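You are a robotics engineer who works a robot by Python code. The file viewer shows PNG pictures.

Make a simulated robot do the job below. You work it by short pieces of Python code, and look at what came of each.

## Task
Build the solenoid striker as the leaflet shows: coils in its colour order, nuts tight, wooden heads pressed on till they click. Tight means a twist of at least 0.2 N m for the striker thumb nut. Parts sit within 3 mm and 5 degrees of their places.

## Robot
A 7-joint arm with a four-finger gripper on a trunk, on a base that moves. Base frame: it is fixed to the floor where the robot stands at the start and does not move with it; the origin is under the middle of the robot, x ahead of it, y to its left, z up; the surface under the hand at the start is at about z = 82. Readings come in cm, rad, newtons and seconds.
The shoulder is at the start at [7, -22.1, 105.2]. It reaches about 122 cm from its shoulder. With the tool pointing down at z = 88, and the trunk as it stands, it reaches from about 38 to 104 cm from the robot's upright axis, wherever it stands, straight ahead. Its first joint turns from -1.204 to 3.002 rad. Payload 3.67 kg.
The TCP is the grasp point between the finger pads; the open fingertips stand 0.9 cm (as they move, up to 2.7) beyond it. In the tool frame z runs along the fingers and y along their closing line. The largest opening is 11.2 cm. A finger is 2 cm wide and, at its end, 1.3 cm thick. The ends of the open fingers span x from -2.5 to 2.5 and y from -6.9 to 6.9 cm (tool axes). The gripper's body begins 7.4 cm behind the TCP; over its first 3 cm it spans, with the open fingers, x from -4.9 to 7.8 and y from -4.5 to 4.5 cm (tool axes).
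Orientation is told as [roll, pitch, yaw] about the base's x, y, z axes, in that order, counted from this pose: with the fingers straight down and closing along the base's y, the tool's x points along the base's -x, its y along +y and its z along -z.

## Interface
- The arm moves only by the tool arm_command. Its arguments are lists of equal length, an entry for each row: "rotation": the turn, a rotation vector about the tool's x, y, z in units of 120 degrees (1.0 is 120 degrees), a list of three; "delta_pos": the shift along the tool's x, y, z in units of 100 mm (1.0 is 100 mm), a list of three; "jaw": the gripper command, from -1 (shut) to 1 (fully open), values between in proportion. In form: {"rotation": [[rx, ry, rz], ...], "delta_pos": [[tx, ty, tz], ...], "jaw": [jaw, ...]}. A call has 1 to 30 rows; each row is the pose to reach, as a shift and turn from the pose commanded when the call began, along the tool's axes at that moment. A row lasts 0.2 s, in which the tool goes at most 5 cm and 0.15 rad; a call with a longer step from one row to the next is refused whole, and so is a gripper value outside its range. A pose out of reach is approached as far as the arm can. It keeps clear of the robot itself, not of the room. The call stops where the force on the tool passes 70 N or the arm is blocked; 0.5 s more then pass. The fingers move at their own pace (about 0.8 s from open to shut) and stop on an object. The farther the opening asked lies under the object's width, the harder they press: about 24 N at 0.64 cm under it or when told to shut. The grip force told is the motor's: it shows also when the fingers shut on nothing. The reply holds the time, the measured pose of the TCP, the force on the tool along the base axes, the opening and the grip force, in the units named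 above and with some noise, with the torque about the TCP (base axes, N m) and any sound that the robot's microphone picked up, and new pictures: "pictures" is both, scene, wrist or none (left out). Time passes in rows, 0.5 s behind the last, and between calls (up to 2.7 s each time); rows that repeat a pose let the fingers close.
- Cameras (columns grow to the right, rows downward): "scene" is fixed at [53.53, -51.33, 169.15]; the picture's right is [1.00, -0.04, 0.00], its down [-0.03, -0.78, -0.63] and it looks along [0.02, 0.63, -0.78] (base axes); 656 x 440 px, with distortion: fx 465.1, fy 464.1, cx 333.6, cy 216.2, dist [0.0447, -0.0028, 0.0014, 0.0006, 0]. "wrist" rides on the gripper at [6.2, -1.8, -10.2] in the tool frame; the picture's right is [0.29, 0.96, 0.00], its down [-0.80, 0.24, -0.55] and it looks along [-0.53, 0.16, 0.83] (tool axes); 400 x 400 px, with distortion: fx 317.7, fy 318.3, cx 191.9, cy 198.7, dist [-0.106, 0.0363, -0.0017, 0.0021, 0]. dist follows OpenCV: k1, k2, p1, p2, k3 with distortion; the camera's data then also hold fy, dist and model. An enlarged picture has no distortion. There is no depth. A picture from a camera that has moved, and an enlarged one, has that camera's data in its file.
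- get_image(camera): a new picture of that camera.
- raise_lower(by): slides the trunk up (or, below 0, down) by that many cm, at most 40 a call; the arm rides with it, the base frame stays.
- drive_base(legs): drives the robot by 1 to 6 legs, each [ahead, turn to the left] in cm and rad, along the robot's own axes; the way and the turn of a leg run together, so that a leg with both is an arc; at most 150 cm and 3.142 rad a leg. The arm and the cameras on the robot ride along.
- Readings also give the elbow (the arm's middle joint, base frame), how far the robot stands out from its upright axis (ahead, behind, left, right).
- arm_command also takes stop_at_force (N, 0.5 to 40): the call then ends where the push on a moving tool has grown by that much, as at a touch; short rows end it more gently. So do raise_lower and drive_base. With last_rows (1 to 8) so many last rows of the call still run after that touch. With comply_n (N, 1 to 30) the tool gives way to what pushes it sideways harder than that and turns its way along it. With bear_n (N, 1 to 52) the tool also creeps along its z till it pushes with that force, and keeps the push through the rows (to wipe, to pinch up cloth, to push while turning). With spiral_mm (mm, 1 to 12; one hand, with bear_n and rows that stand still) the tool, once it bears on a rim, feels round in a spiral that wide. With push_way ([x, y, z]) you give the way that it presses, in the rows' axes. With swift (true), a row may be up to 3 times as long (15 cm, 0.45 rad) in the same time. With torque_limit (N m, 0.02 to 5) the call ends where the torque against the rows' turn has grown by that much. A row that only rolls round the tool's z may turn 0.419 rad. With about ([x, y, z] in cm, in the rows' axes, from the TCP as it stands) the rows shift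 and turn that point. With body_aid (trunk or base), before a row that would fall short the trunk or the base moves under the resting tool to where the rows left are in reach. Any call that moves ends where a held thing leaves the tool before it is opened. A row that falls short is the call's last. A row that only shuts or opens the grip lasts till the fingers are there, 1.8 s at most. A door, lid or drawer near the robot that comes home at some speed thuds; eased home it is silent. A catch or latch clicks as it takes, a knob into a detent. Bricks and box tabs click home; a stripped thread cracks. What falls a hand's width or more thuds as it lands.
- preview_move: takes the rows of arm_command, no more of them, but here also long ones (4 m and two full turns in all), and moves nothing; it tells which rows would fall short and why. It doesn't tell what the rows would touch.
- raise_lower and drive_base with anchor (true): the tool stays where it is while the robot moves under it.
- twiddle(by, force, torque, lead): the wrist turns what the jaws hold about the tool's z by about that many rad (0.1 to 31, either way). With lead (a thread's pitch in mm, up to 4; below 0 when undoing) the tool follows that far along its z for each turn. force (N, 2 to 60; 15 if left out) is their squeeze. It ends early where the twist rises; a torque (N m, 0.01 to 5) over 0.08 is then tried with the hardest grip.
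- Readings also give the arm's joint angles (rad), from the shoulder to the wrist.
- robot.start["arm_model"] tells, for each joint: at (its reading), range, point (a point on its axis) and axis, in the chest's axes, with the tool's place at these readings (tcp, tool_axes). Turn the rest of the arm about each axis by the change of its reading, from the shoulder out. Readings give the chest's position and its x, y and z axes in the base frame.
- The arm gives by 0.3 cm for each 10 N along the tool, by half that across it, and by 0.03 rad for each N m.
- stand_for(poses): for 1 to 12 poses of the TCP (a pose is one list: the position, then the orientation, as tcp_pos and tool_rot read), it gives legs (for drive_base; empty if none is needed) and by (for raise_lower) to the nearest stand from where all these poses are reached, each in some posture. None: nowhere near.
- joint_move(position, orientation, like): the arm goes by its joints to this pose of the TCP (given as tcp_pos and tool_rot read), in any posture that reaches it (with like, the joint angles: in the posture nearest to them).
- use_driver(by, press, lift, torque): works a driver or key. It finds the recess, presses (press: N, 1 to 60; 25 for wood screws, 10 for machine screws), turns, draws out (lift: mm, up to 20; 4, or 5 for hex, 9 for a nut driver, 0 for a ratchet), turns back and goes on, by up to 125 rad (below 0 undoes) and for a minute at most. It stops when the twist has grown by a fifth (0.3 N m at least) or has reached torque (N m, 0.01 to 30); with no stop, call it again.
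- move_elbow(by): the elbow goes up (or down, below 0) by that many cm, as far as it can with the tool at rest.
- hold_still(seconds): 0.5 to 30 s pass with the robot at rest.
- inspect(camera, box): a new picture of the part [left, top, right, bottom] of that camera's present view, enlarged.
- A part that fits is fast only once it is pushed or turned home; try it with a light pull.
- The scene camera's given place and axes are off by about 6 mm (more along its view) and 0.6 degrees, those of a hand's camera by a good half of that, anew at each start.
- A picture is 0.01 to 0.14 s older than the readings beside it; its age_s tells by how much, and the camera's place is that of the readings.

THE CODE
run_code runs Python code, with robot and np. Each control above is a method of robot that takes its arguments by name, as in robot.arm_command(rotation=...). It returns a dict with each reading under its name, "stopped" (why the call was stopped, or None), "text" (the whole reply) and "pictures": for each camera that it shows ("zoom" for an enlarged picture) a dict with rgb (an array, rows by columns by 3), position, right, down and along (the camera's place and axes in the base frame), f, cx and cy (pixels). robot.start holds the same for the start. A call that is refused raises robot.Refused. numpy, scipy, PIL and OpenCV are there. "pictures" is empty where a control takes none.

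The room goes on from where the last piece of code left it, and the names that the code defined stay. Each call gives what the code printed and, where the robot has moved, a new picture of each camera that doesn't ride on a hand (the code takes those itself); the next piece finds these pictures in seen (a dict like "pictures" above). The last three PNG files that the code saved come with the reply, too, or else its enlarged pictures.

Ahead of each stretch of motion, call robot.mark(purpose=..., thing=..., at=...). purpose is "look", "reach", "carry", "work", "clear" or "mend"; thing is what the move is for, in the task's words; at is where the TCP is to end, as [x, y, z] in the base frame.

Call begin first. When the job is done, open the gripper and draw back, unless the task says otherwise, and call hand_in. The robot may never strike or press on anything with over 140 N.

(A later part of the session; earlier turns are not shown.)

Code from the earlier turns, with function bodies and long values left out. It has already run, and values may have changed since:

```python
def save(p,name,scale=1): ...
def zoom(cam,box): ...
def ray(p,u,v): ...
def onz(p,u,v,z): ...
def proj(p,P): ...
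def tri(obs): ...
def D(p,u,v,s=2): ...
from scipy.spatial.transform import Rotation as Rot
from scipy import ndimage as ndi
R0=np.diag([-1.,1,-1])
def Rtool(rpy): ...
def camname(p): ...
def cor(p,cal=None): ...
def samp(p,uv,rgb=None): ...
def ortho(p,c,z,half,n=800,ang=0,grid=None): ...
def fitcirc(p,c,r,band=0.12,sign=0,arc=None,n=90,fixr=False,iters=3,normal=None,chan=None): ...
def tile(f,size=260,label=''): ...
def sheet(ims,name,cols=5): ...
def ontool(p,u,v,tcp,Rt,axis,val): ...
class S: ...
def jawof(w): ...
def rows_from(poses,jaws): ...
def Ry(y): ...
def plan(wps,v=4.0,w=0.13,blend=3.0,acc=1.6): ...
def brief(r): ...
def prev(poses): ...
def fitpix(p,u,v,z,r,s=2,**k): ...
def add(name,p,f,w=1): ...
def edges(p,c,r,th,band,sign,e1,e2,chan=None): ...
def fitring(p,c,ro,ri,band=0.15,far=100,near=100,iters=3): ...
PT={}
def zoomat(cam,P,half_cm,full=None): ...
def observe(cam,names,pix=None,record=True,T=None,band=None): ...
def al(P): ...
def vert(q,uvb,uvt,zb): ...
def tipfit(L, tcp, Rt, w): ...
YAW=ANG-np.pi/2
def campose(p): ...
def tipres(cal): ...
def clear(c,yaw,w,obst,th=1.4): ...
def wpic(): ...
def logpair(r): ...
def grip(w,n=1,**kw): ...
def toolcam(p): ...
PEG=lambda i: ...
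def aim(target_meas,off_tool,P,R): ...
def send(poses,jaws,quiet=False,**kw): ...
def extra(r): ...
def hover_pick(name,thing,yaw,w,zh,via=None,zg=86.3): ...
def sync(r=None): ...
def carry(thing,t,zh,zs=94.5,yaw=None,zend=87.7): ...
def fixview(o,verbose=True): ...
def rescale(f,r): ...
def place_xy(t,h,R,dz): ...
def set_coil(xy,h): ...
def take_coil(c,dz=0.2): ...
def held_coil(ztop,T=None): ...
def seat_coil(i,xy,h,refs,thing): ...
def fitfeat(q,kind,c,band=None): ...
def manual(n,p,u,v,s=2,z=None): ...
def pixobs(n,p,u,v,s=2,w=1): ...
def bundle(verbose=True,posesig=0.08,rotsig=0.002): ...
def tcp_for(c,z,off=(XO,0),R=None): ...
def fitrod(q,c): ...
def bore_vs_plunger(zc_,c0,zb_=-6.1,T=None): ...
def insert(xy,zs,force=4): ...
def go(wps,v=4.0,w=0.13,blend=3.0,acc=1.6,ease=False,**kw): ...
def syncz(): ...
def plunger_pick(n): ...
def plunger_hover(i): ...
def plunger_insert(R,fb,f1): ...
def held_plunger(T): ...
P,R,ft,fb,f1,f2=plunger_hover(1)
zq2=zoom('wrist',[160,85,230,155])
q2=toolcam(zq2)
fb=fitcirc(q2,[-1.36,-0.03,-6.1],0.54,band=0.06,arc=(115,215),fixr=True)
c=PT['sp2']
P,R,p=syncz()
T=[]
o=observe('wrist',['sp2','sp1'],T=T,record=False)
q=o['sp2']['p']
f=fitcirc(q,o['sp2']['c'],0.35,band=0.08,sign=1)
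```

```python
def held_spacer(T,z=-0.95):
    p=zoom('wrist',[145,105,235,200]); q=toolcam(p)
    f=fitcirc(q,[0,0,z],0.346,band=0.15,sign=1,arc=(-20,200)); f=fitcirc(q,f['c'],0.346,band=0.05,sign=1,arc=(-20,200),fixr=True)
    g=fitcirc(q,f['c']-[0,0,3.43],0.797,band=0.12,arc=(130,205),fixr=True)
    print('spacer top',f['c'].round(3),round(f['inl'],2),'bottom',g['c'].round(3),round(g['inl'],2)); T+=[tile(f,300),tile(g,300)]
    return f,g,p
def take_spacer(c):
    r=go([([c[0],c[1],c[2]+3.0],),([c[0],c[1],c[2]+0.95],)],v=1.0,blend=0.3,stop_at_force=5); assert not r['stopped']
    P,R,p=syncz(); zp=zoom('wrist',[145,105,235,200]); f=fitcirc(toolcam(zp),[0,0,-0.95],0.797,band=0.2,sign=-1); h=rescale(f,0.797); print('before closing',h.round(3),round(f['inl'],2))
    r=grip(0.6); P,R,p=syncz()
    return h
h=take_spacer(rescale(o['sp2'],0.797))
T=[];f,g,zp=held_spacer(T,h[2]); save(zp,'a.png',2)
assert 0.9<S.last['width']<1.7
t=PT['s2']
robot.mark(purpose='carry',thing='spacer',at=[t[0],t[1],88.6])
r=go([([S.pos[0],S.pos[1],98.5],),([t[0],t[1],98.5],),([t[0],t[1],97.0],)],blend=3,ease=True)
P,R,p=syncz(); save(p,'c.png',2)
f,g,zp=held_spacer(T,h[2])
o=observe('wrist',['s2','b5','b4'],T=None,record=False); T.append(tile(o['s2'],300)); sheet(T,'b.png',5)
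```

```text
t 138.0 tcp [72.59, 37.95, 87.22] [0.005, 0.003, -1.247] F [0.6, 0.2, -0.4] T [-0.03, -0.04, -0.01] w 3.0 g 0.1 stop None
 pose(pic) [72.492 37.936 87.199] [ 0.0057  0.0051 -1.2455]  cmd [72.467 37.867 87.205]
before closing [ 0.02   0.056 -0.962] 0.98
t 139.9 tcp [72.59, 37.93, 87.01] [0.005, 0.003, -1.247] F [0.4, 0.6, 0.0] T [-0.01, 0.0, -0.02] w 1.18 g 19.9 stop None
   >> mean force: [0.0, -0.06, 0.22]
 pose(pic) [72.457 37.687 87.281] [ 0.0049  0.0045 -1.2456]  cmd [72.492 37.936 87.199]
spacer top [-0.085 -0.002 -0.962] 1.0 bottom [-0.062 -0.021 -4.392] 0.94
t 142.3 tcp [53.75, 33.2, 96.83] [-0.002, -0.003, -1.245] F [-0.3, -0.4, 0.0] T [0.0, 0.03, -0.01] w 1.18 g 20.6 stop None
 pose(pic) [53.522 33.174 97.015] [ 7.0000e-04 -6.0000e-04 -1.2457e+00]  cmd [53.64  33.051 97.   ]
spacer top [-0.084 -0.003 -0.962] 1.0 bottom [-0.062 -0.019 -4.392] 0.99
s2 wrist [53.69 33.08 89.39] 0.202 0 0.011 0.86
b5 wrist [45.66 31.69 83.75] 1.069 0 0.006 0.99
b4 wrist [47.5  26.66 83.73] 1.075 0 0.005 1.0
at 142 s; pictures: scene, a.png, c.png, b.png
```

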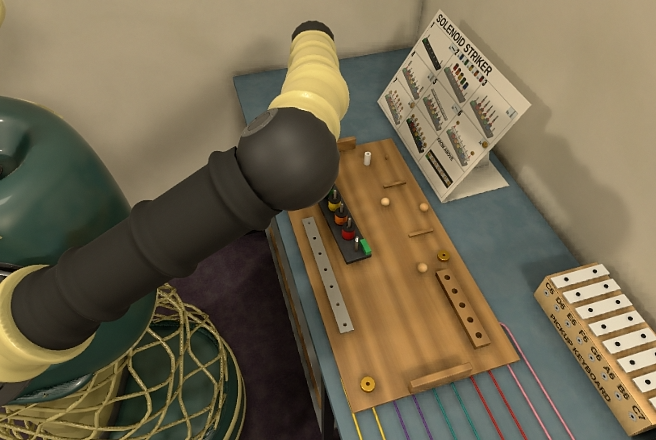

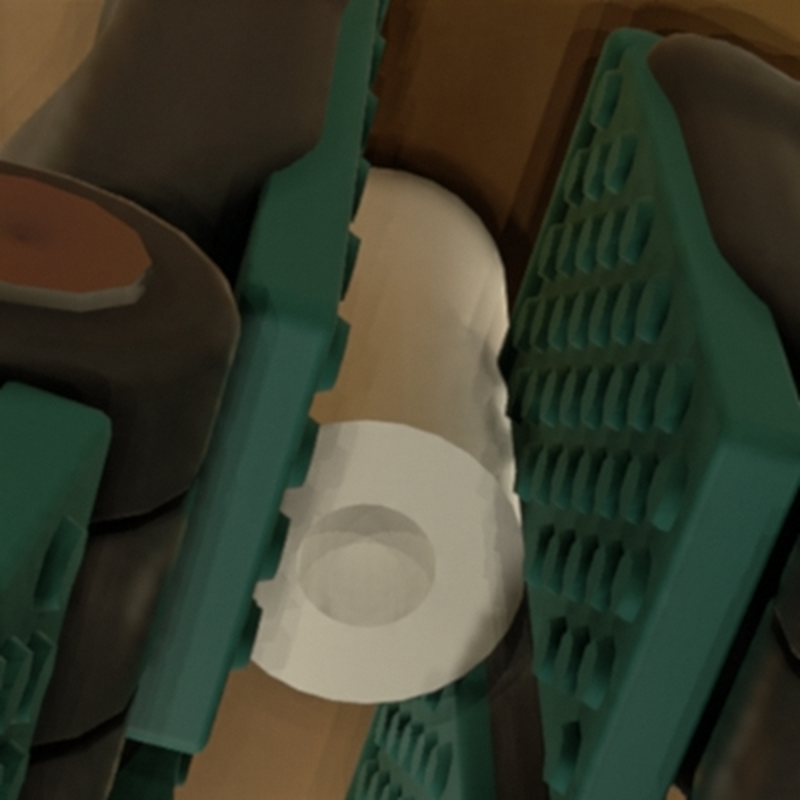

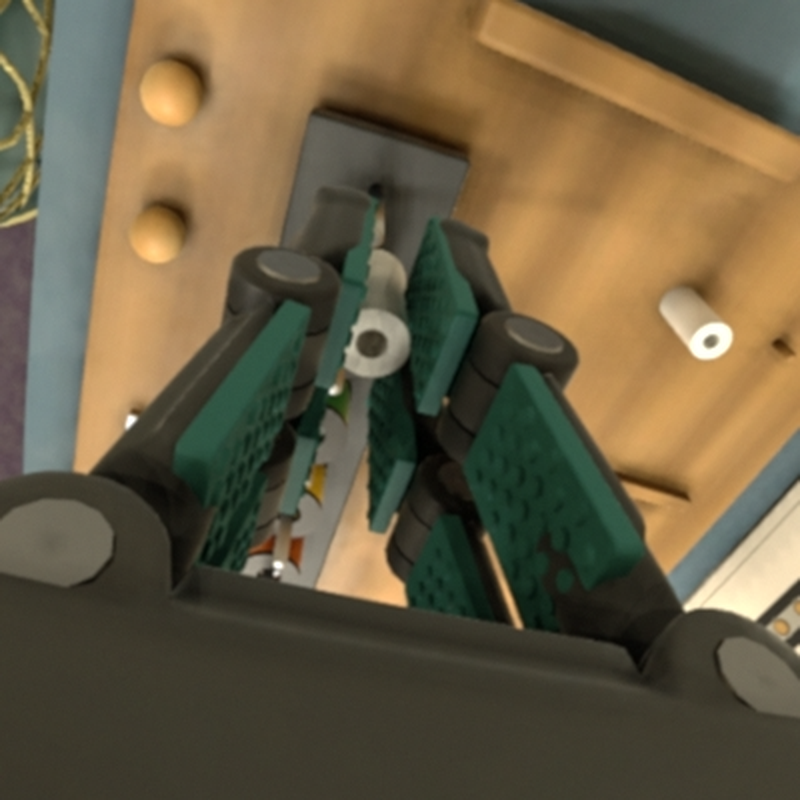

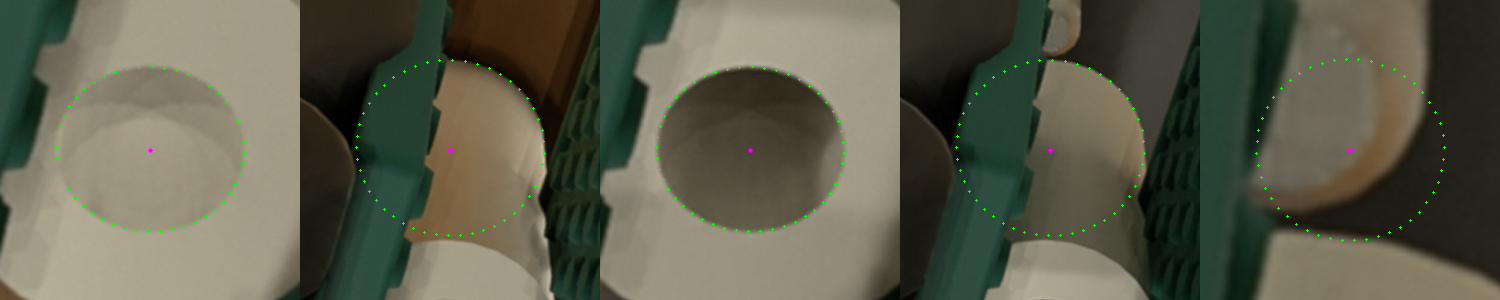

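```python
o=observe('wrist',['b5','b4','sp1'],record=False); P,R=fixview(o)
cs=R0@R.T@(PT['s2']-P); print('stud by map',cs.round(3))
zq=zoom('wrist',[160,80,228,148]); q=toolcam(zq)
fs=fitcirc(q,cs,0.2,band=0.04,arc=(-10,130),fixr=True); print(fs['c'].round(3),fs['inl'])
fs2=fitcirc(q,cs-[0,0,0.1],0.29,band=0.05,arc=(0,120),fixr=True,sign=-1); print(fs2['c'].round(3),fs2['inl'])
sheet([tile(fs,400),tile(fs2,400)],'a.png',2)
```

```text
b5 wrist [45.66 31.69 83.75] 1.069 0 0.005 1.0
b4 wrist [47.5  26.66 83.73] 1.075 0 0.005 0.99
sp1 wrist [67.11 36.52 86.25] 0.801 0 0.002 0.97
 view fix [ 0.143 -0.048 -0.083] [-0.0003 -0.0011 -0.0006] res [ 0.4 -0.2  0.  -0.2  0.3  1.4 -0.1  0.1  0.4]
stud by map [ 0.055 -0.06  -7.542]
[ 0.089 -0.047 -7.542] 1.0
[ 0.03  -0.042 -7.642] 1.0
at 142 s; pictures: a.png
```

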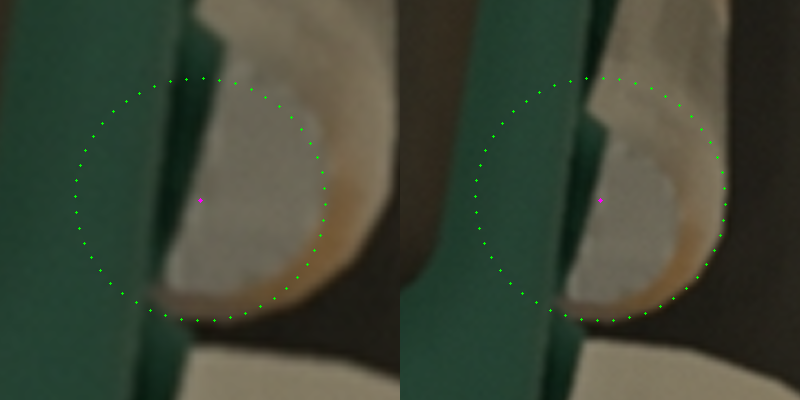

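```python
HS=np.array([-0.07,-0.015])
xy=place_xy(PT['s2'],HS,R,-4.4)
r=go([([xy[0],xy[1],94.25],)],v=1.2,ease=True)
P,R,p=syncz(); o=observe('wrist',['b5','b4','sp1'],record=False); P,R=fixview(o)
xy=place_xy(PT['s2'],HS,R,-4.4); print('left',xy-P[:2],P)
assert np.linalg.norm(xy-P[:2])<0.3
r=insert(P[:2]+(xy-P[:2])*0.95,[94.05,93.85,93.65,93.4,93.0,92.5,92,91.5,91,90.5,90,89.5,89.1,88.8,88.55,88.3,88.1],force=4)
P,R,p=syncz(); print(S.z); save(p,'a.png',2)
```

```text
t 143.4 tcp [53.73, 33.07, 94.17] [-0.002, -0.003, -1.245] F [0.7, -0.1, -0.3] T [-0.02, 0.0, 0.0] w 1.18 g 19.8 stop None
 pose(pic) [53.574 32.983 94.2  ] [-5.0000e-04  1.4000e-03 -1.2474e+00]  cmd [53.668 32.992 94.25 ]
b5 wrist [45.74 31.67 83.74] 1.069 0 0.005 0.99
b4 wrist [47.56 26.65 83.73] 1.072 0 0.005 1.0
sp1 wrist [67.13 36.45 86.25] 0.798 0 0.002 0.97
 view fix [ 0.084  0.003 -0.017] [-0.0003 -0.0009  0.0007] res [ 0.5 -0.3  0.6 -0.5  0.5  1.2  0.2 -0.1  0.2]
left [ 0.01896307 -0.00013691] [53.65845857 32.98565406 94.18318804]
t 147.4 tcp [53.65, 33.11, 88.46] [0.0, -0.003, -1.245] F [0.9, -0.4, 1.8] T [-0.02, -0.02, -0.02] w 1.18 g 20.2 stop stopped in row 17: the force on the tool changed by as much as was asked; the commanded pose now lies on the row's line, as far along as the tool got
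 pose(pic) [53.607 32.983 88.653] [ 7.0000e-04 -1.8000e-03 -1.2454e+00]  cmd [53.676 32.986 88.562]
88.55630900772512
at 147 s; pictures: scene, a.png
```

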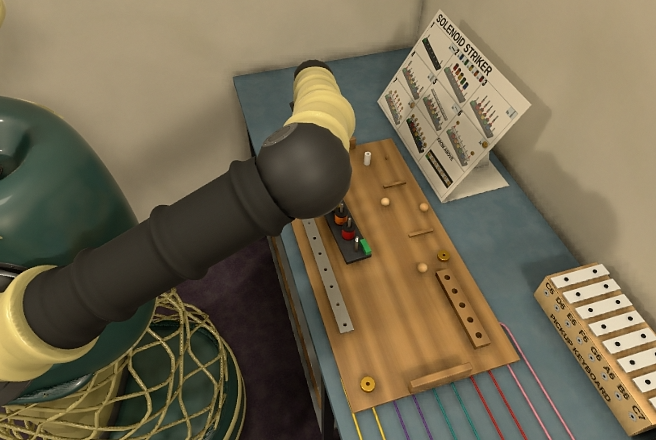

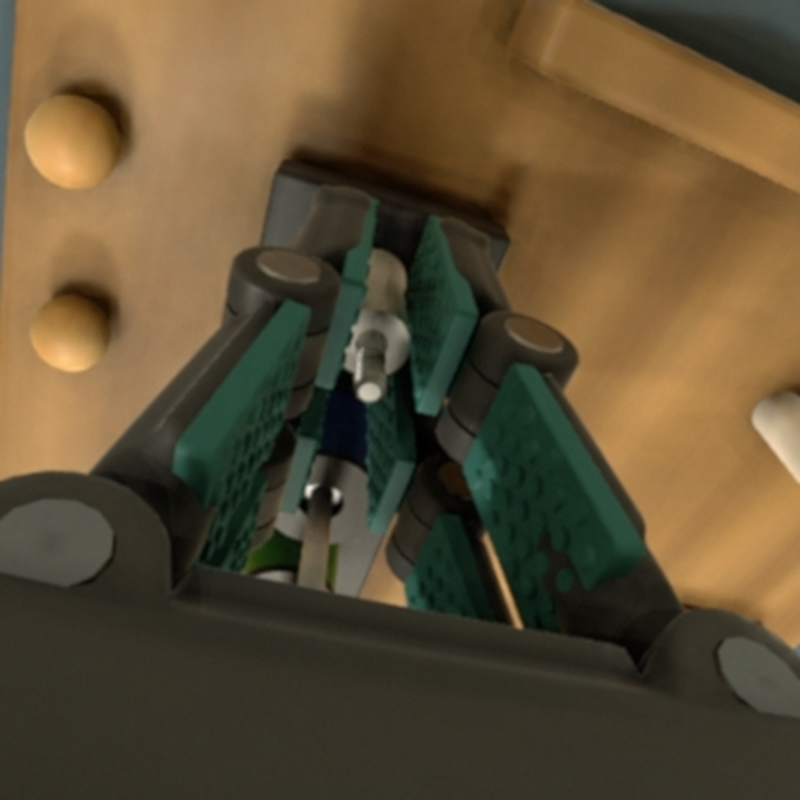

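```python
zstud=zoom('wrist',[150,150,218,218]); 
robot.mark(purpose='clear',thing='spacer',at=[S.pos[0],S.pos[1],94]); grip(3.0)
c=PT['sp1']
r=hover_pick('sp1','spacer',YAW,3.0,90.2,via=[([S.pos[0],S.pos[1],95.5],),([c[0],c[1],94],)],zg=87.2)
P,R,p=syncz()
o=observe('wrist',['sp1'],record=False); c=rescale(o['sp1'],0.797); print(PT['sp1'],c); assert np.linalg.norm(c-PT['sp1'])<0.4 and o['sp1']['inl']>0.8
h=take_spacer(c)
T=[];f,g,zp=held_spacer(T,h[2])
assert 0.9<S.last['width']<1.7
t=PT['s1']
robot.mark(purpose='carry',thing='spacer',at=[t[0],t[1],88.6])
r=go([([S.pos[0],S.pos[1],98.5],),([t[0],t[1],98.5],),([t[0],t[1],97.0],)],blend=3,ease=True)
P,R,p=syncz(); save(p,'c.png',2)
f,g,zp=held_spacer(T,h[2]); sheet(T,'b.png',4)
T=[];o=observe('wrist',['h3','h4','h2','b1'],T=T,record=False); sheet(T,'a.png',4)
```

```text
t 147.9 tcp [53.67, 33.11, 88.44] [-0.002, -0.003, -1.245] F [1.2, -0.1, -0.2] T [0.02, 0.01, 0.02] w 2.99 g 0.1 stop None
   >> mean force: [0.11, -0.11, 0.26]
t 150.0 tcp [67.37, 36.63, 90.04] [-0.002, -0.003, -1.245] F [-0.9, 0.3, -0.4] T [0.0, -0.03, 0.0] w 2.99 g 0.1 stop None
 pose(pic) [67.362 36.594 89.975] [ 8.0000e-04 -6.0000e-04 -1.2459e+00]  cmd [67.211 36.464 90.2  ]
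sp1 wrist [67.28 36.54 86.25] 0.795 0 0.002 0.94
[67.21092848 36.46436021 86.24514425] [67.29071575 36.52743001 86.21154875]
t 151.4 tcp [67.3, 36.48, 87.37] [-0.002, -0.003, -1.245] F [1.0, 0.5, -0.1] T [0.01, 0.0, -0.03] w 2.99 g 0.1 stop None
 pose(pic) [67.167 36.431 87.418] [ 7.0000e-04 -1.1000e-03 -1.2451e+00]  cmd [67.291 36.527 87.162]
before closing [-1.200e-02 -1.000e-03 -1.091e+00] 0.99
t 152.3 tcp [67.24, 36.53, 87.35] [0.0, -0.003, -1.245] F [0.2, -0.6, -0.2] T [-0.01, -0.01, 0.0] w 1.21 g 20.0 stop None
   >> mean force: [0.09, 0.38, 0.3]
 pose(pic) [67.134 36.468 87.358] [ 1.2000e-03 -2.5000e-03 -1.2454e+00]  cmd [67.167 36.431 87.418]
spacer top [-0.013 -0.048 -1.091] 0.94 bottom [-3.000e-03  1.000e-02 -4.521e+00] 0.97
t 155.5 tcp [62.06, 7.35, 96.88] [-0.002, -0.003, -1.245] F [1.0, -0.4, -0.5] T [0.01, 0.03, -0.02] w 1.21 g 20.2 stop None
 pose(pic) [62.169  7.388 97.027] [ 5.0000e-04 -1.0000e-03 -1.2461e+00]  cmd [62.179  7.457 97.   ]
spacer top [-0.006 -0.022 -1.091] 1.0 bottom [-1.000e-03  4.000e-03 -4.521e+00] 0.91
h3 wrist [55.35  3.47 83.42] 0.371 0 0.002 1.0
h4 wrist [54.21  7.73 83.42] 0.372 0 0.001 1.0
h2 wrist [56.48 -0.77 83.42] 0.368 0 0.003 1.0
b1 wrist [76.35  3.05 83.74] 1.15 0 0.036 0.41
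at 156 s; pictures: scene, c.png, b.png, a.png
```

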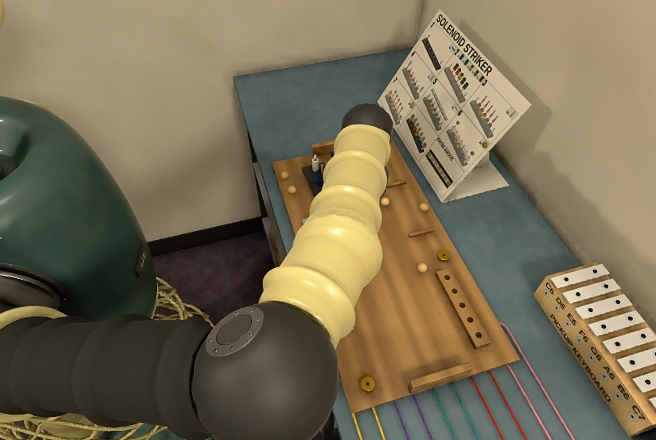

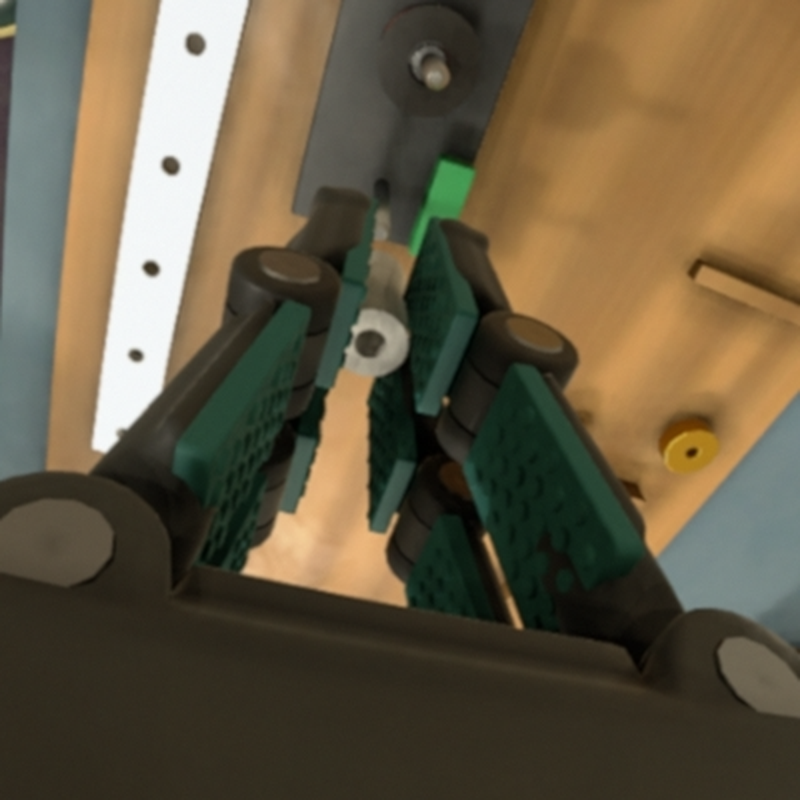

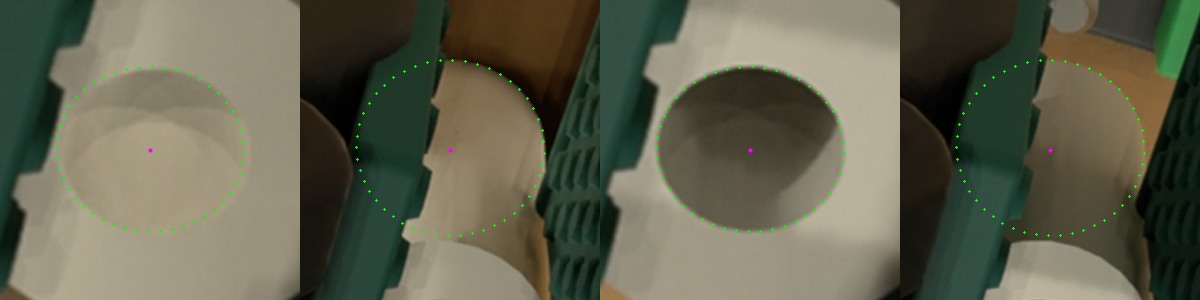

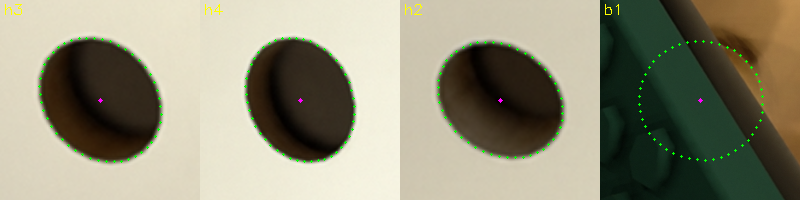

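```python
del o['b1']; P,R=fixview(o)
q=toolcam(zp); ft=fitcirc(q,f['c'],0.797,band=0.06,sign=-1,arc=(-50,195)); hh=rescale(ft,0.797); print('outer top',hh.round(3),ft['inl'])
cs=R0@R.T@(PT['s1']-P); print('stud by map',cs.round(3))
zq=zoom('wrist',[160,80,228,148]); q=toolcam(zq)
fs=fitcirc(q,cs,0.2,band=0.05,arc=(-30,200),fixr=True); print(fs['c'].round(3),fs['inl'])
sheet([tile(ft,400),tile(fs,400)],'a.png',2)
```

```text
view fix [-0.018 -0.079 -0.004] [-0.0007  0.0001 -0.0001] res [-0.  -0.5  0.   0.5 -0.1  0.1]
outer top [-0.002 -0.013 -1.1  ] 0.9518072289156626
stud by map [-0.144  0.073 -7.633]
[-0.143  0.087 -7.633] 1.0
at 156 s; pictures: a.png
```

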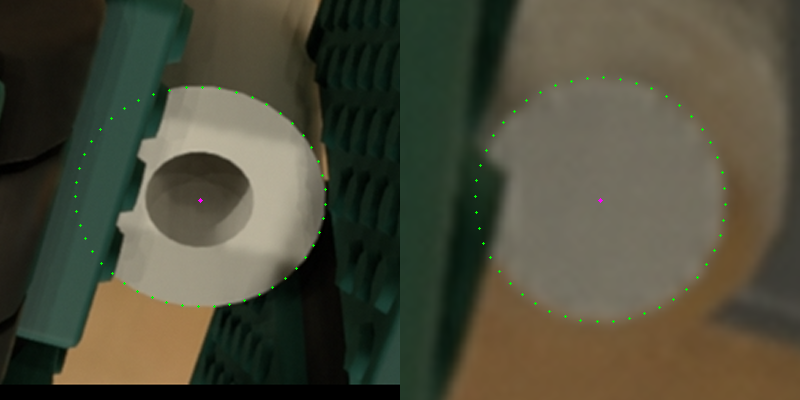

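```python
HS=np.array([0.0,-0.005]); PT['s1']=P+R@R0@fs['c']
xy=place_xy(PT['s1'],HS,R,-4.5)
r=go([([xy[0],xy[1],94.35],)],v=1.2,ease=True)
P,R,p=syncz(); o=observe('wrist',['h3','h4','h2'],record=False); P,R=fixview(o)
xy=place_xy(PT['s1'],HS,R,-4.5); print('left',xy-P[:2],P)
assert np.linalg.norm(xy-P[:2])<0.3
r=insert(P[:2]+(xy-P[:2])*0.95,[94.15,93.95,93.75,93.5,93.1,92.6,92.1,91.6,91.1,90.6,90.1,89.6,89.2,88.9,88.65,88.4,88.2],force=4)
P,R,p=syncz(); print(S.z); save(p,'a.png',2)
```

```text
t 156.7 tcp [62.33, 7.58, 94.32] [-0.002, -0.001, -1.245] F [0.2, -0.5, 0.0] T [0.02, 0.07, -0.02] w 1.21 g 20.2 stop None
 pose(pic) [62.323  7.591 94.302] [ 1.0000e-03 -0.0000e+00 -1.2456e+00]  cmd [62.194  7.469 94.35 ]
h3 wrist [55.36  3.48 83.42] 0.37 0 0.002 1.0
h4 wrist [54.22  7.73 83.42] 0.373 0 0.002 1.0
h2 wrist [56.5  -0.77 83.42] 0.37 0 0.002 1.0
 view fix [-0.034 -0.093 -0.014] [-0.0006  0.0001 -0.0006] res [ 0.3 -0.3 -0.   0.5 -0.5 -0.2]
left [-0.09603342 -0.03510414] [62.28955493  7.49829357 94.28759062]
t 160.6 tcp [62.15, 7.7, 88.61] [0.0, -0.003, -1.245] F [-0.4, 0.0, 1.8] T [0.01, 0.02, -0.01] w 1.21 g 20.2 stop stopped in row 17: the force on the tool changed by as much as was asked; the commanded pose now lies on the row's line, as far along as the tool got
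 pose(pic) [62.187  7.49  88.746] [ 0.0024 -0.0019 -1.2448]  cmd [62.198  7.465 88.675]
88.67816500673081
at 161 s; pictures: scene, a.png
```

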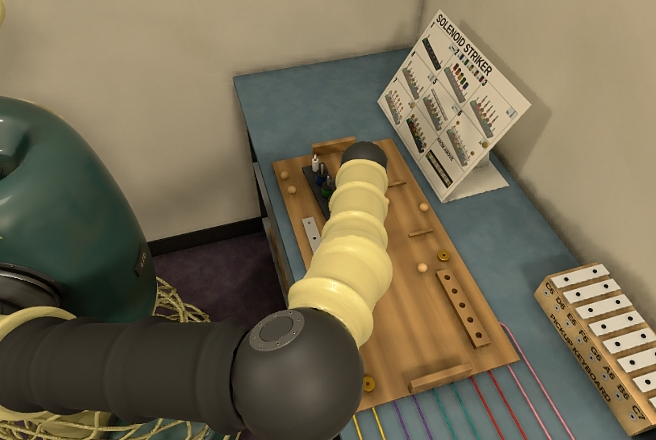

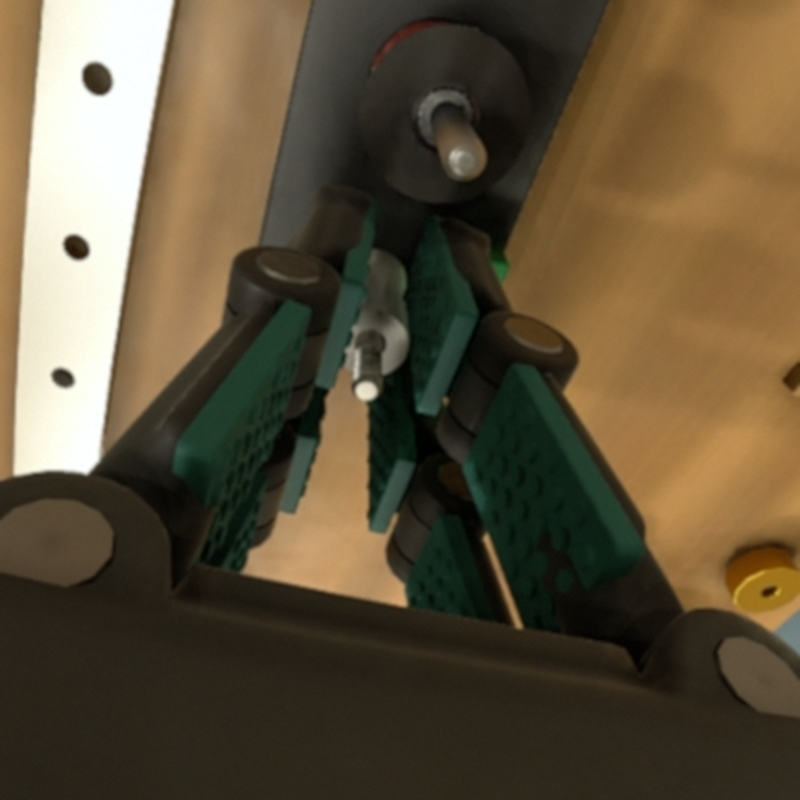

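```python
d=PT['h6']-PT['h0']; YB=np.arctan2(d[1],d[0])-np.pi; print(np.degrees(YB),np.linalg.norm(d))
robot.mark(purpose='clear',thing='spacer',at=[S.pos[0],S.pos[1],94]); grip(3.0)
c=PT['h3']
robot.mark(purpose='reach',thing='top bar',at=[c[0],c[1],85.6])
r=go([([S.pos[0],S.pos[1],95],),([c[0],c[1],93.5],YB,jawof(4.2)),([c[0],c[1],88.2],)],blend=3,ease=True)
P,R,p=syncz(); save(p,'a.png',2)
T=[];o=observe('wrist',['h3','h4','h2','h1'],T=T,record=False); sheet(T,'b.png',4)
P,R=fixview({k:v for k,v in o.items() if v['inl']>0.9}); print(P,Rot.from_matrix(R@R0).as_euler('xyz'),YB)
save(zoom('scene',[285,140,395,214]),'c.png',2)
```

```text
-75.06905952182865 26.976077887709618
t 161.2 tcp [62.21, 7.62, 88.66] [-0.002, -0.003, -1.245] F [-0.3, 0.3, 0.3] T [0.04, -0.02, -0.01] w 3.0 g 0.0 stop None
   >> mean force: [0.48, 0.26, 0.35]
t 163.5 tcp [55.43, 3.33, 88.13] [-0.001, -0.001, -1.308] F [0.5, -0.2, -0.6] T [0.0, 0.0, 0.02] w 4.17 g 0.0 stop None
 pose(pic) [55.401  3.448 88.196] [-7.0000e-04  5.0000e-04 -1.3089e+00]  cmd [55.326  3.394 88.2  ]
h3 wrist [55.45  3.37 83.42] 0.373 0 0.001 1.0
h4 wrist [54.31  7.64 83.42] 0.372 0 0.002 1.0
h2 wrist [56.58 -0.89 83.42] 0.375 0 0.002 1.0
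h1 wrist [57.72 -5.16 83.42] 0.374 0 0.002 1.0
 view fix [-0.105 -0.011 -0.065] [-0.      0.0003 -0.0004] res [ 0.1 -0.5 -0.1  0.4 -0.1 -0.1 -0.1  0.1]
[55.29571253  3.43735418 88.1309763 ] [-9.95820893e-04  5.01792245e-04 -1.30925398e+00] -1.31020225503151
at 163 s; pictures: scene, a.png, b.png, c.png
```

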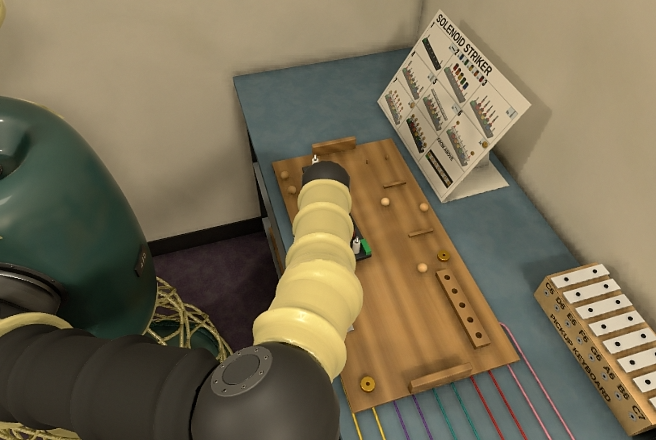

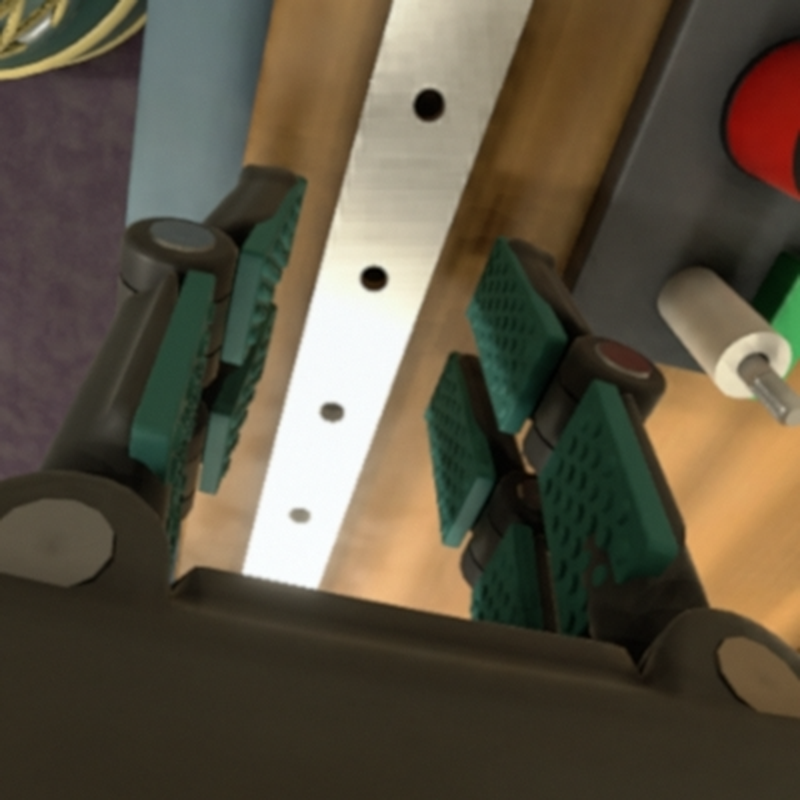

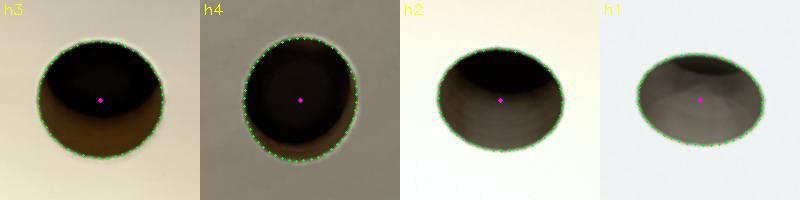

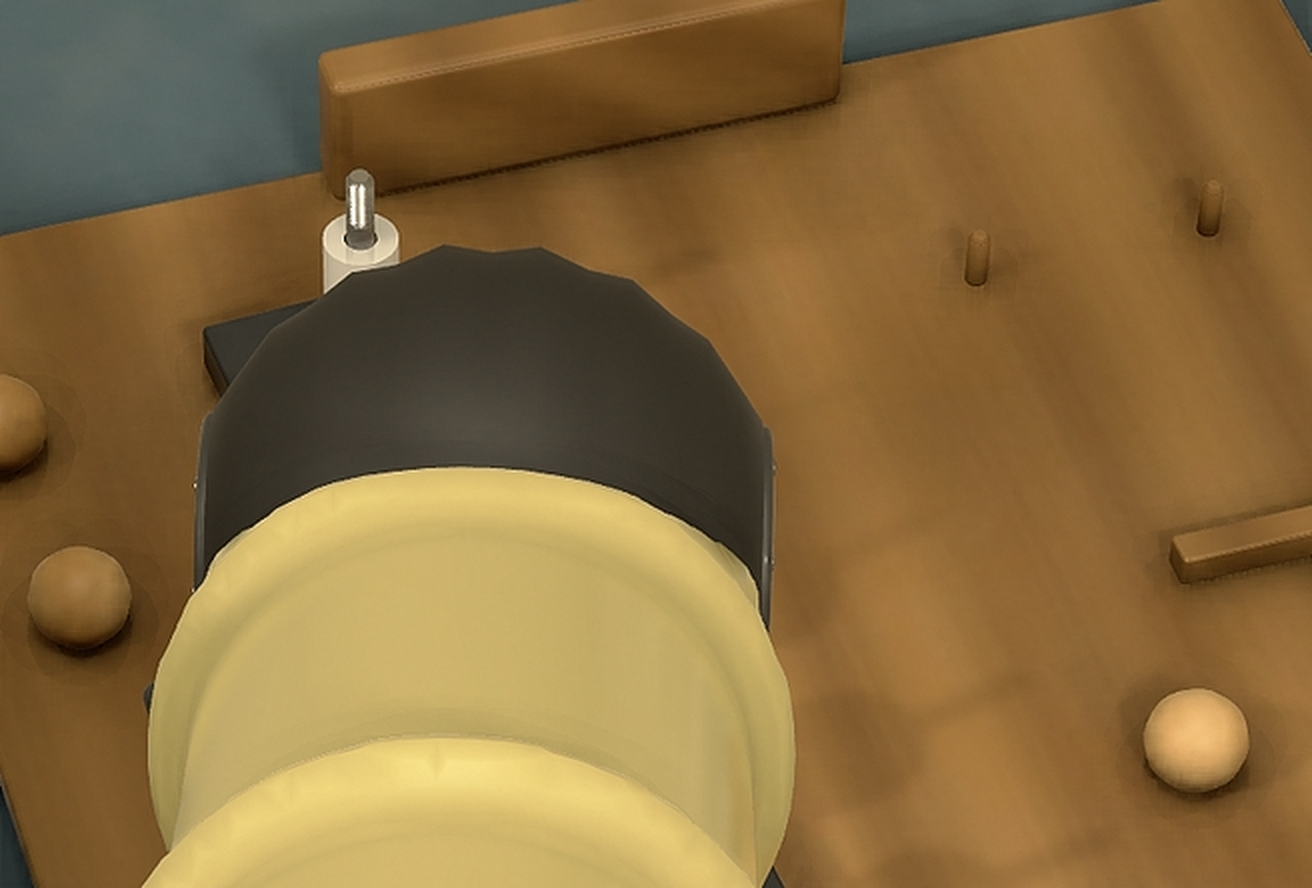

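```python
c=PT['h3']
r=insert(c[:2],[87.7,87.1,86.5,86.05,85.75,85.62],force=3)
P,R,p=syncz(); o=observe('wrist',['h3','h4','h2'],record=False); P,R=fixview(o); print(P)
r=grip(1.9); P,R,p=syncz(); save(p,'a.png',2)
def held_bar(z,T=None):
    full=wpic(); qf=toolcam(full); out={}
    for k in (-1,0,1,2):
        c=np.array([4.4*k,0,z]); u,v=proj(qf,c)[0]; zp=zoom('wrist',[u-34,max(v-34,0),u+34,max(v-34,0)+68]); q=toolcam(zp)
        f=fitcirc(q,c,0.371,band=0.25,sign=1); f=fitcirc(q,f['c'],0.371,band=0.06,sign=1); out[k]=f
        print(' hole',k,f['c'].round(3),round(f['r'],3),round(f['inl'],2))
        if T is not None: T.append(tile(f,250))
    return out
T=[];HB=held_bar(83.42-S.z,T); sheet(T,'b.png',4)
```

```text
t 165.2 tcp [55.3, 3.33, 85.59] [-0.001, -0.001, -1.308] F [-0.7, -0.4, 0.6] T [0.0, 0.01, 0.0] w 4.17 g 0.1 stop None
 pose(pic) [55.365  3.301 85.71 ] [-0.      0.0016 -1.3089]  cmd [55.326  3.394 85.62 ]
h3 wrist [55.38  3.26 83.42] 0.374 0 0.002 1.0
h4 wrist [54.24  7.54 83.42] 0.374 0 0.002 1.0
h2 wrist [56.53 -1.01 83.42] 0.376 0 0.002 1.0
 view fix [-0.039  0.091 -0.078] [ 0.0001  0.0001 -0.0003] res [ 0.3 -0.5 -0.   0.2 -0.3 -0. ]
[55.32626366  3.39187502 85.63228447]
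t 165.7 tcp [55.31, 3.31, 85.62] [-0.001, -0.001, -1.308] F [1.0, 0.1, 1.6] T [-0.04, 0.04, -0.04] w 2.8 g 21.7 stop None
   >> mean force: [-0.34, -0.4, 1.23]
 pose(pic) [55.373  3.28  85.75 ] [-1.0000e-04  1.5000e-03 -1.3092e+00]  cmd [55.326  3.392 85.632]
 hole -1 [-4.409 -0.019 -2.265] 0.37 1.0
 hole 0 [-2.000e-03 -2.400e-02 -2.265e+00] 0.373 1.0
 hole 1 [ 4.406 -0.027 -2.265] 0.374 1.0
 hole 2 [ 8.812 -0.03  -2.265] 0.374 1.0
at 166 s; pictures: scene, a.png, b.png
```

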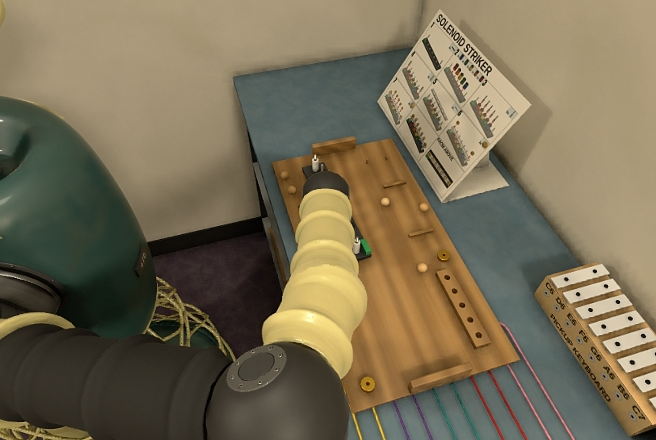

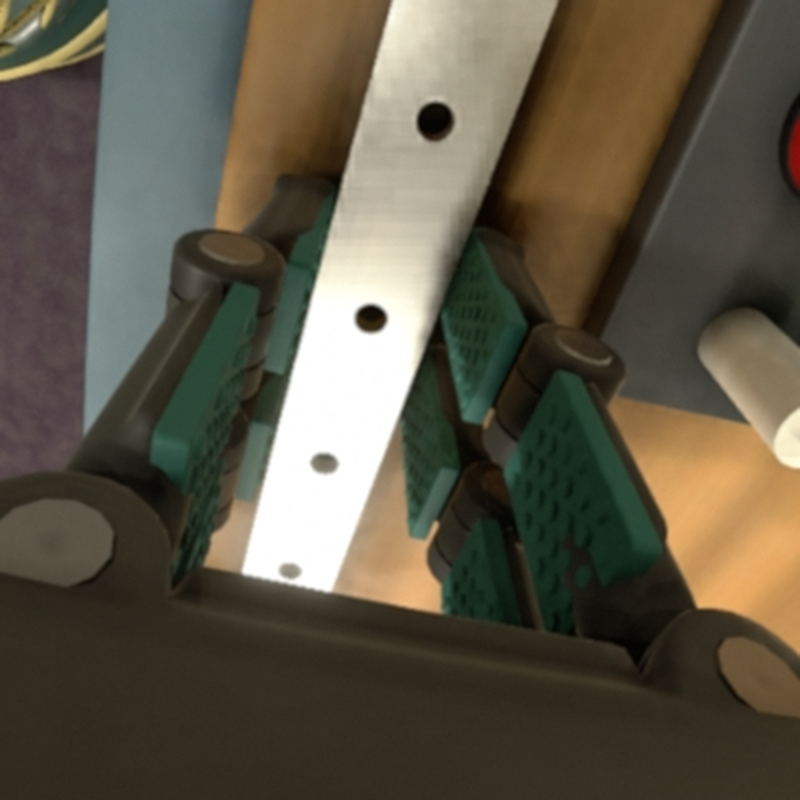

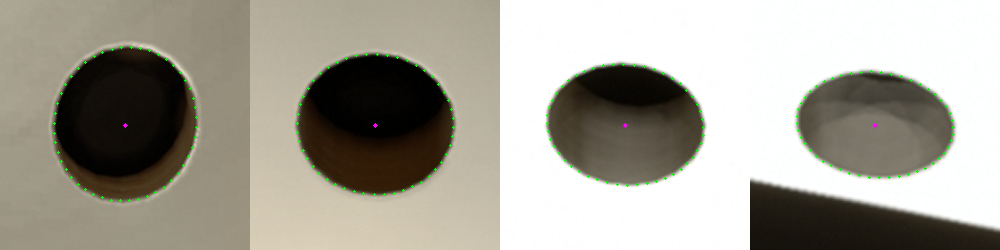

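```python
pp=np.array([PT[n][:2] for n in('s1','p1','p2','p3','p4','p5','s2')]); CB=pp.mean(0); _,_,Vt=np.linalg.svd(pp-CB); d=Vt[0]*np.sign(Vt[0][1])
YBASE=np.arctan2(d[1],d[0])-np.pi; print(np.degrees(YBASE),CB,PT['p3'], ((pp-CB)@np.array([d[1],-d[0]])).round(3),((pp-CB)@d).round(3))
robot.mark(purpose='carry',thing='top bar',at=[CB[0],CB[1],90.5])
r=go([([S.pos[0],S.pos[1],96.5],),([CB[0],CB[1],96.5],YBASE),([CB[0],CB[1],93.95],)],v=3,blend=2,acc=1.0,ease=True)
P,R,p=syncz(); save(p,'a.png',2)
T=[];HB=held_bar(-2.25,T)
o=observe('wrist',['b3','b2'],T=None,record=False); T+=[tile(v,250) for v in o.values()]; sheet(T,'b.png',6)
save(zoom('scene',[285,140,395,280]),'c.png',2)
```

```text
-71.53769218657453 [57.89684808 20.26130902] [57.88415001 20.25478137 84.94882412] [ 0.021 -0.011 -0.005 -0.014 -0.005  0.001  0.013] [-1.3502e+01 -8.7760e+00 -4.3920e+00 -2.0000e-03  4.4010e+00  8.7930e+00
  1.3479e+01]
t 168.8 tcp [57.86, 20.44, 93.82] [0.001, -0.005, -1.253] F [0.1, 0.3, -0.8] T [-0.02, 0.02, -0.04] w 2.8 g 21.6 stop None
 pose(pic) [57.866 20.387 93.834] [ 0.0024 -0.0015 -1.2522]  cmd [57.897 20.261 93.95 ]
 hole -1 [-4.409 -0.022 -2.25 ] 0.373 0.98
 hole 0 [-0.008 -0.025 -2.25 ] 0.374 1.0
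 hole 1 [ 4.394 -0.028 -2.25 ] 0.373 1.0
 hole 2 [ 8.792 -0.031 -2.25 ] 0.372 1.0
b3 wrist [70.45 22.18 83.73] 1.061 0 0.008 0.98
b2 wrist [79.56 20.24 83.74] 1.062 0 0.008 0.88
at 169 s; pictures: scene, a.png, b.png, c.png
```

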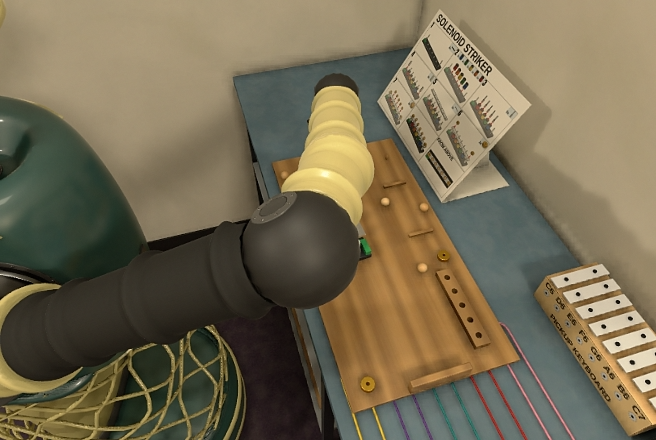

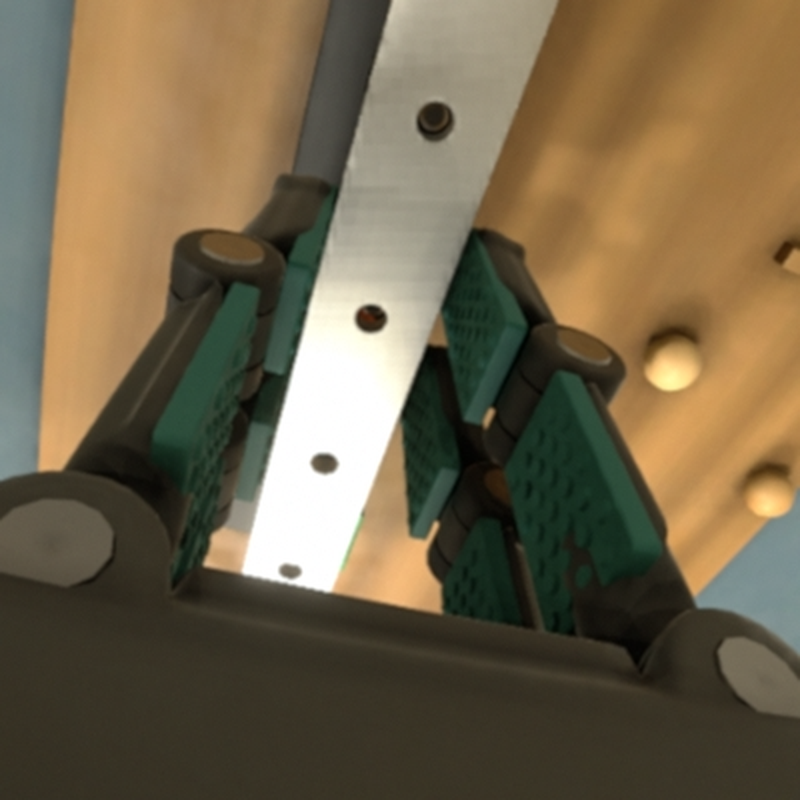

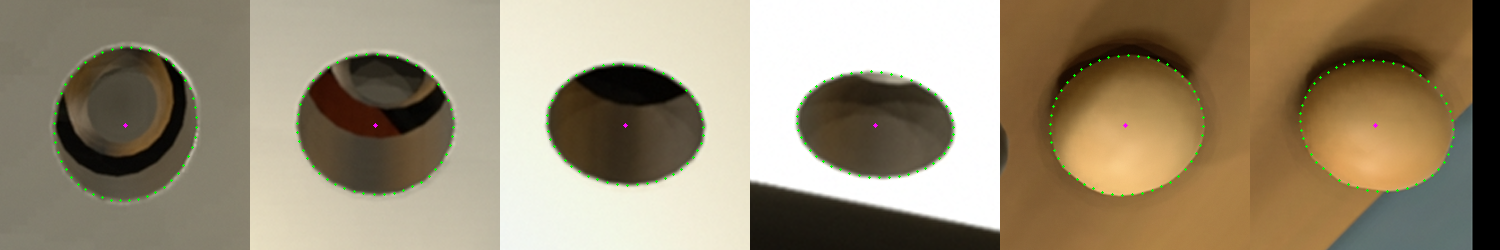

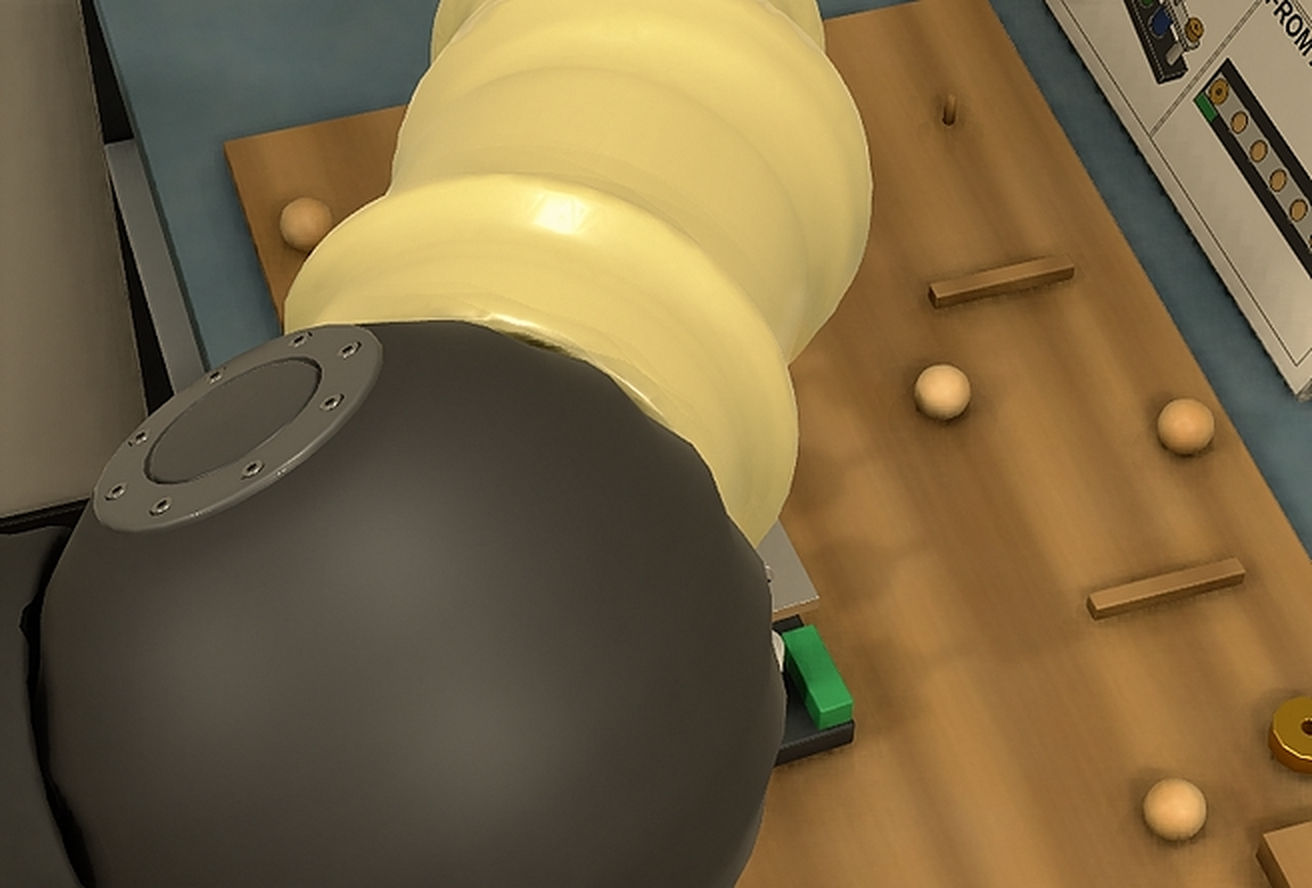

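```python
P,R=fixview(o); print(P,Rot.from_matrix(R@R0).as_euler('xyz'))
for n in('s2','p5','p4','p3','p2','p1','s1'): print(n,(R0@R.T@(np.array([*PT[n][:2],90.45])-P)).round(3))
q=HB[-1]['p']; zt=90.45-P[2]
f=fitcirc(q,[-4.33,-0.0,zt],0.125,band=0.05); print('rod4 tip',f['c'].round(3),f['r'],f['inl']); sheet([tile(f,400)],'a.png',1)
def fitline(q,A,B,band=0.2,n=40,sign=0):
    A=np.array(A,float);B=np.array(B,float); t=np.linspace(0,1,n); d=(B-A)/np.linalg.norm(B-A); nn=np.array([-d[1],d[0],0]); rr=np.linspace(-band,band,81)
    Pp=A+t[:,None,None]*(B-A)+rr[None,:,None]*nn; uv=proj(q,Pp.reshape(-1,3)).reshape(n,81,2)
    G=ndi.gaussian_filter1d(samp(q,uv),2.0,axis=1,order=1,mode='nearest'); g=np.linalg.norm(G,axis=2) if sign==0 else sign*G.sum(2)
    k=g[:,2:-2].argmax(1)+2; return Pp[np.arange(n),k]
ze=zoom('wrist',[110,0,210,100]); q=toolcam(ze); E=fitline(q,[-7.5,-3,84.2-P[2]-0.1],[-2,-3,84.2-P[2]-0.1],band=0.3)
ze2=zoom('wrist',[90,200,190,300]); q2=toolcam(ze2); E2=fitline(q2,[12.6,-3,84.2-P[2]-0.1],[14.6,-3,84.2-P[2]-0.1],band=0.3,n=15)
print(E[::5].round(3),E2[::3].round(3)); save(ze,'b.png',2); save(ze2,'c.png',2)
```

```text
view fix [-0.043 -0.019  0.026] [ 0.      0.0005 -0.0003] res [ 0.2  0.2 -0.8 -0.2 -0.2 -0.6]
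[57.82322374 20.36743796 93.86008014] [ 0.00190229 -0.00133708 -1.25251116]
s2 [-1.336e+01 -1.000e-02 -3.392e+00]
p5 [-8.673e+00 -3.000e-03 -3.398e+00]
p4 [-4.281  0.008 -3.404]
p3 [ 0.122  0.016 -3.41 ]
p2 [ 4.511  0.043 -3.416]
p1 [ 8.896  0.054 -3.422]
s1 [13.621  0.104 -3.429]
rod4 tip [-4.343 -0.006 -3.41 ] 0.14137911894086913 0.9222222222222223
[[-7.5   -3.285 -9.76 ]
 [-6.795 -3.285 -9.76 ]
 [-6.09  -3.285 -9.76 ]
 [-5.385 -3.015 -9.76 ]
 [-4.679 -3.008 -9.76 ]
 [-3.974 -3.008 -9.76 ]
 [-3.269 -3.008 -9.76 ]
 [-2.564 -3.    -9.76 ]] [[12.6   -3.27  -9.76 ]
 [13.029 -3.15  -9.76 ]
 [13.457 -3.105 -9.76 ]
 [13.886 -3.142 -9.76 ]
 [14.314 -2.782 -9.76 ]]
at 169 s; pictures: a.png, b.png, c.png
```

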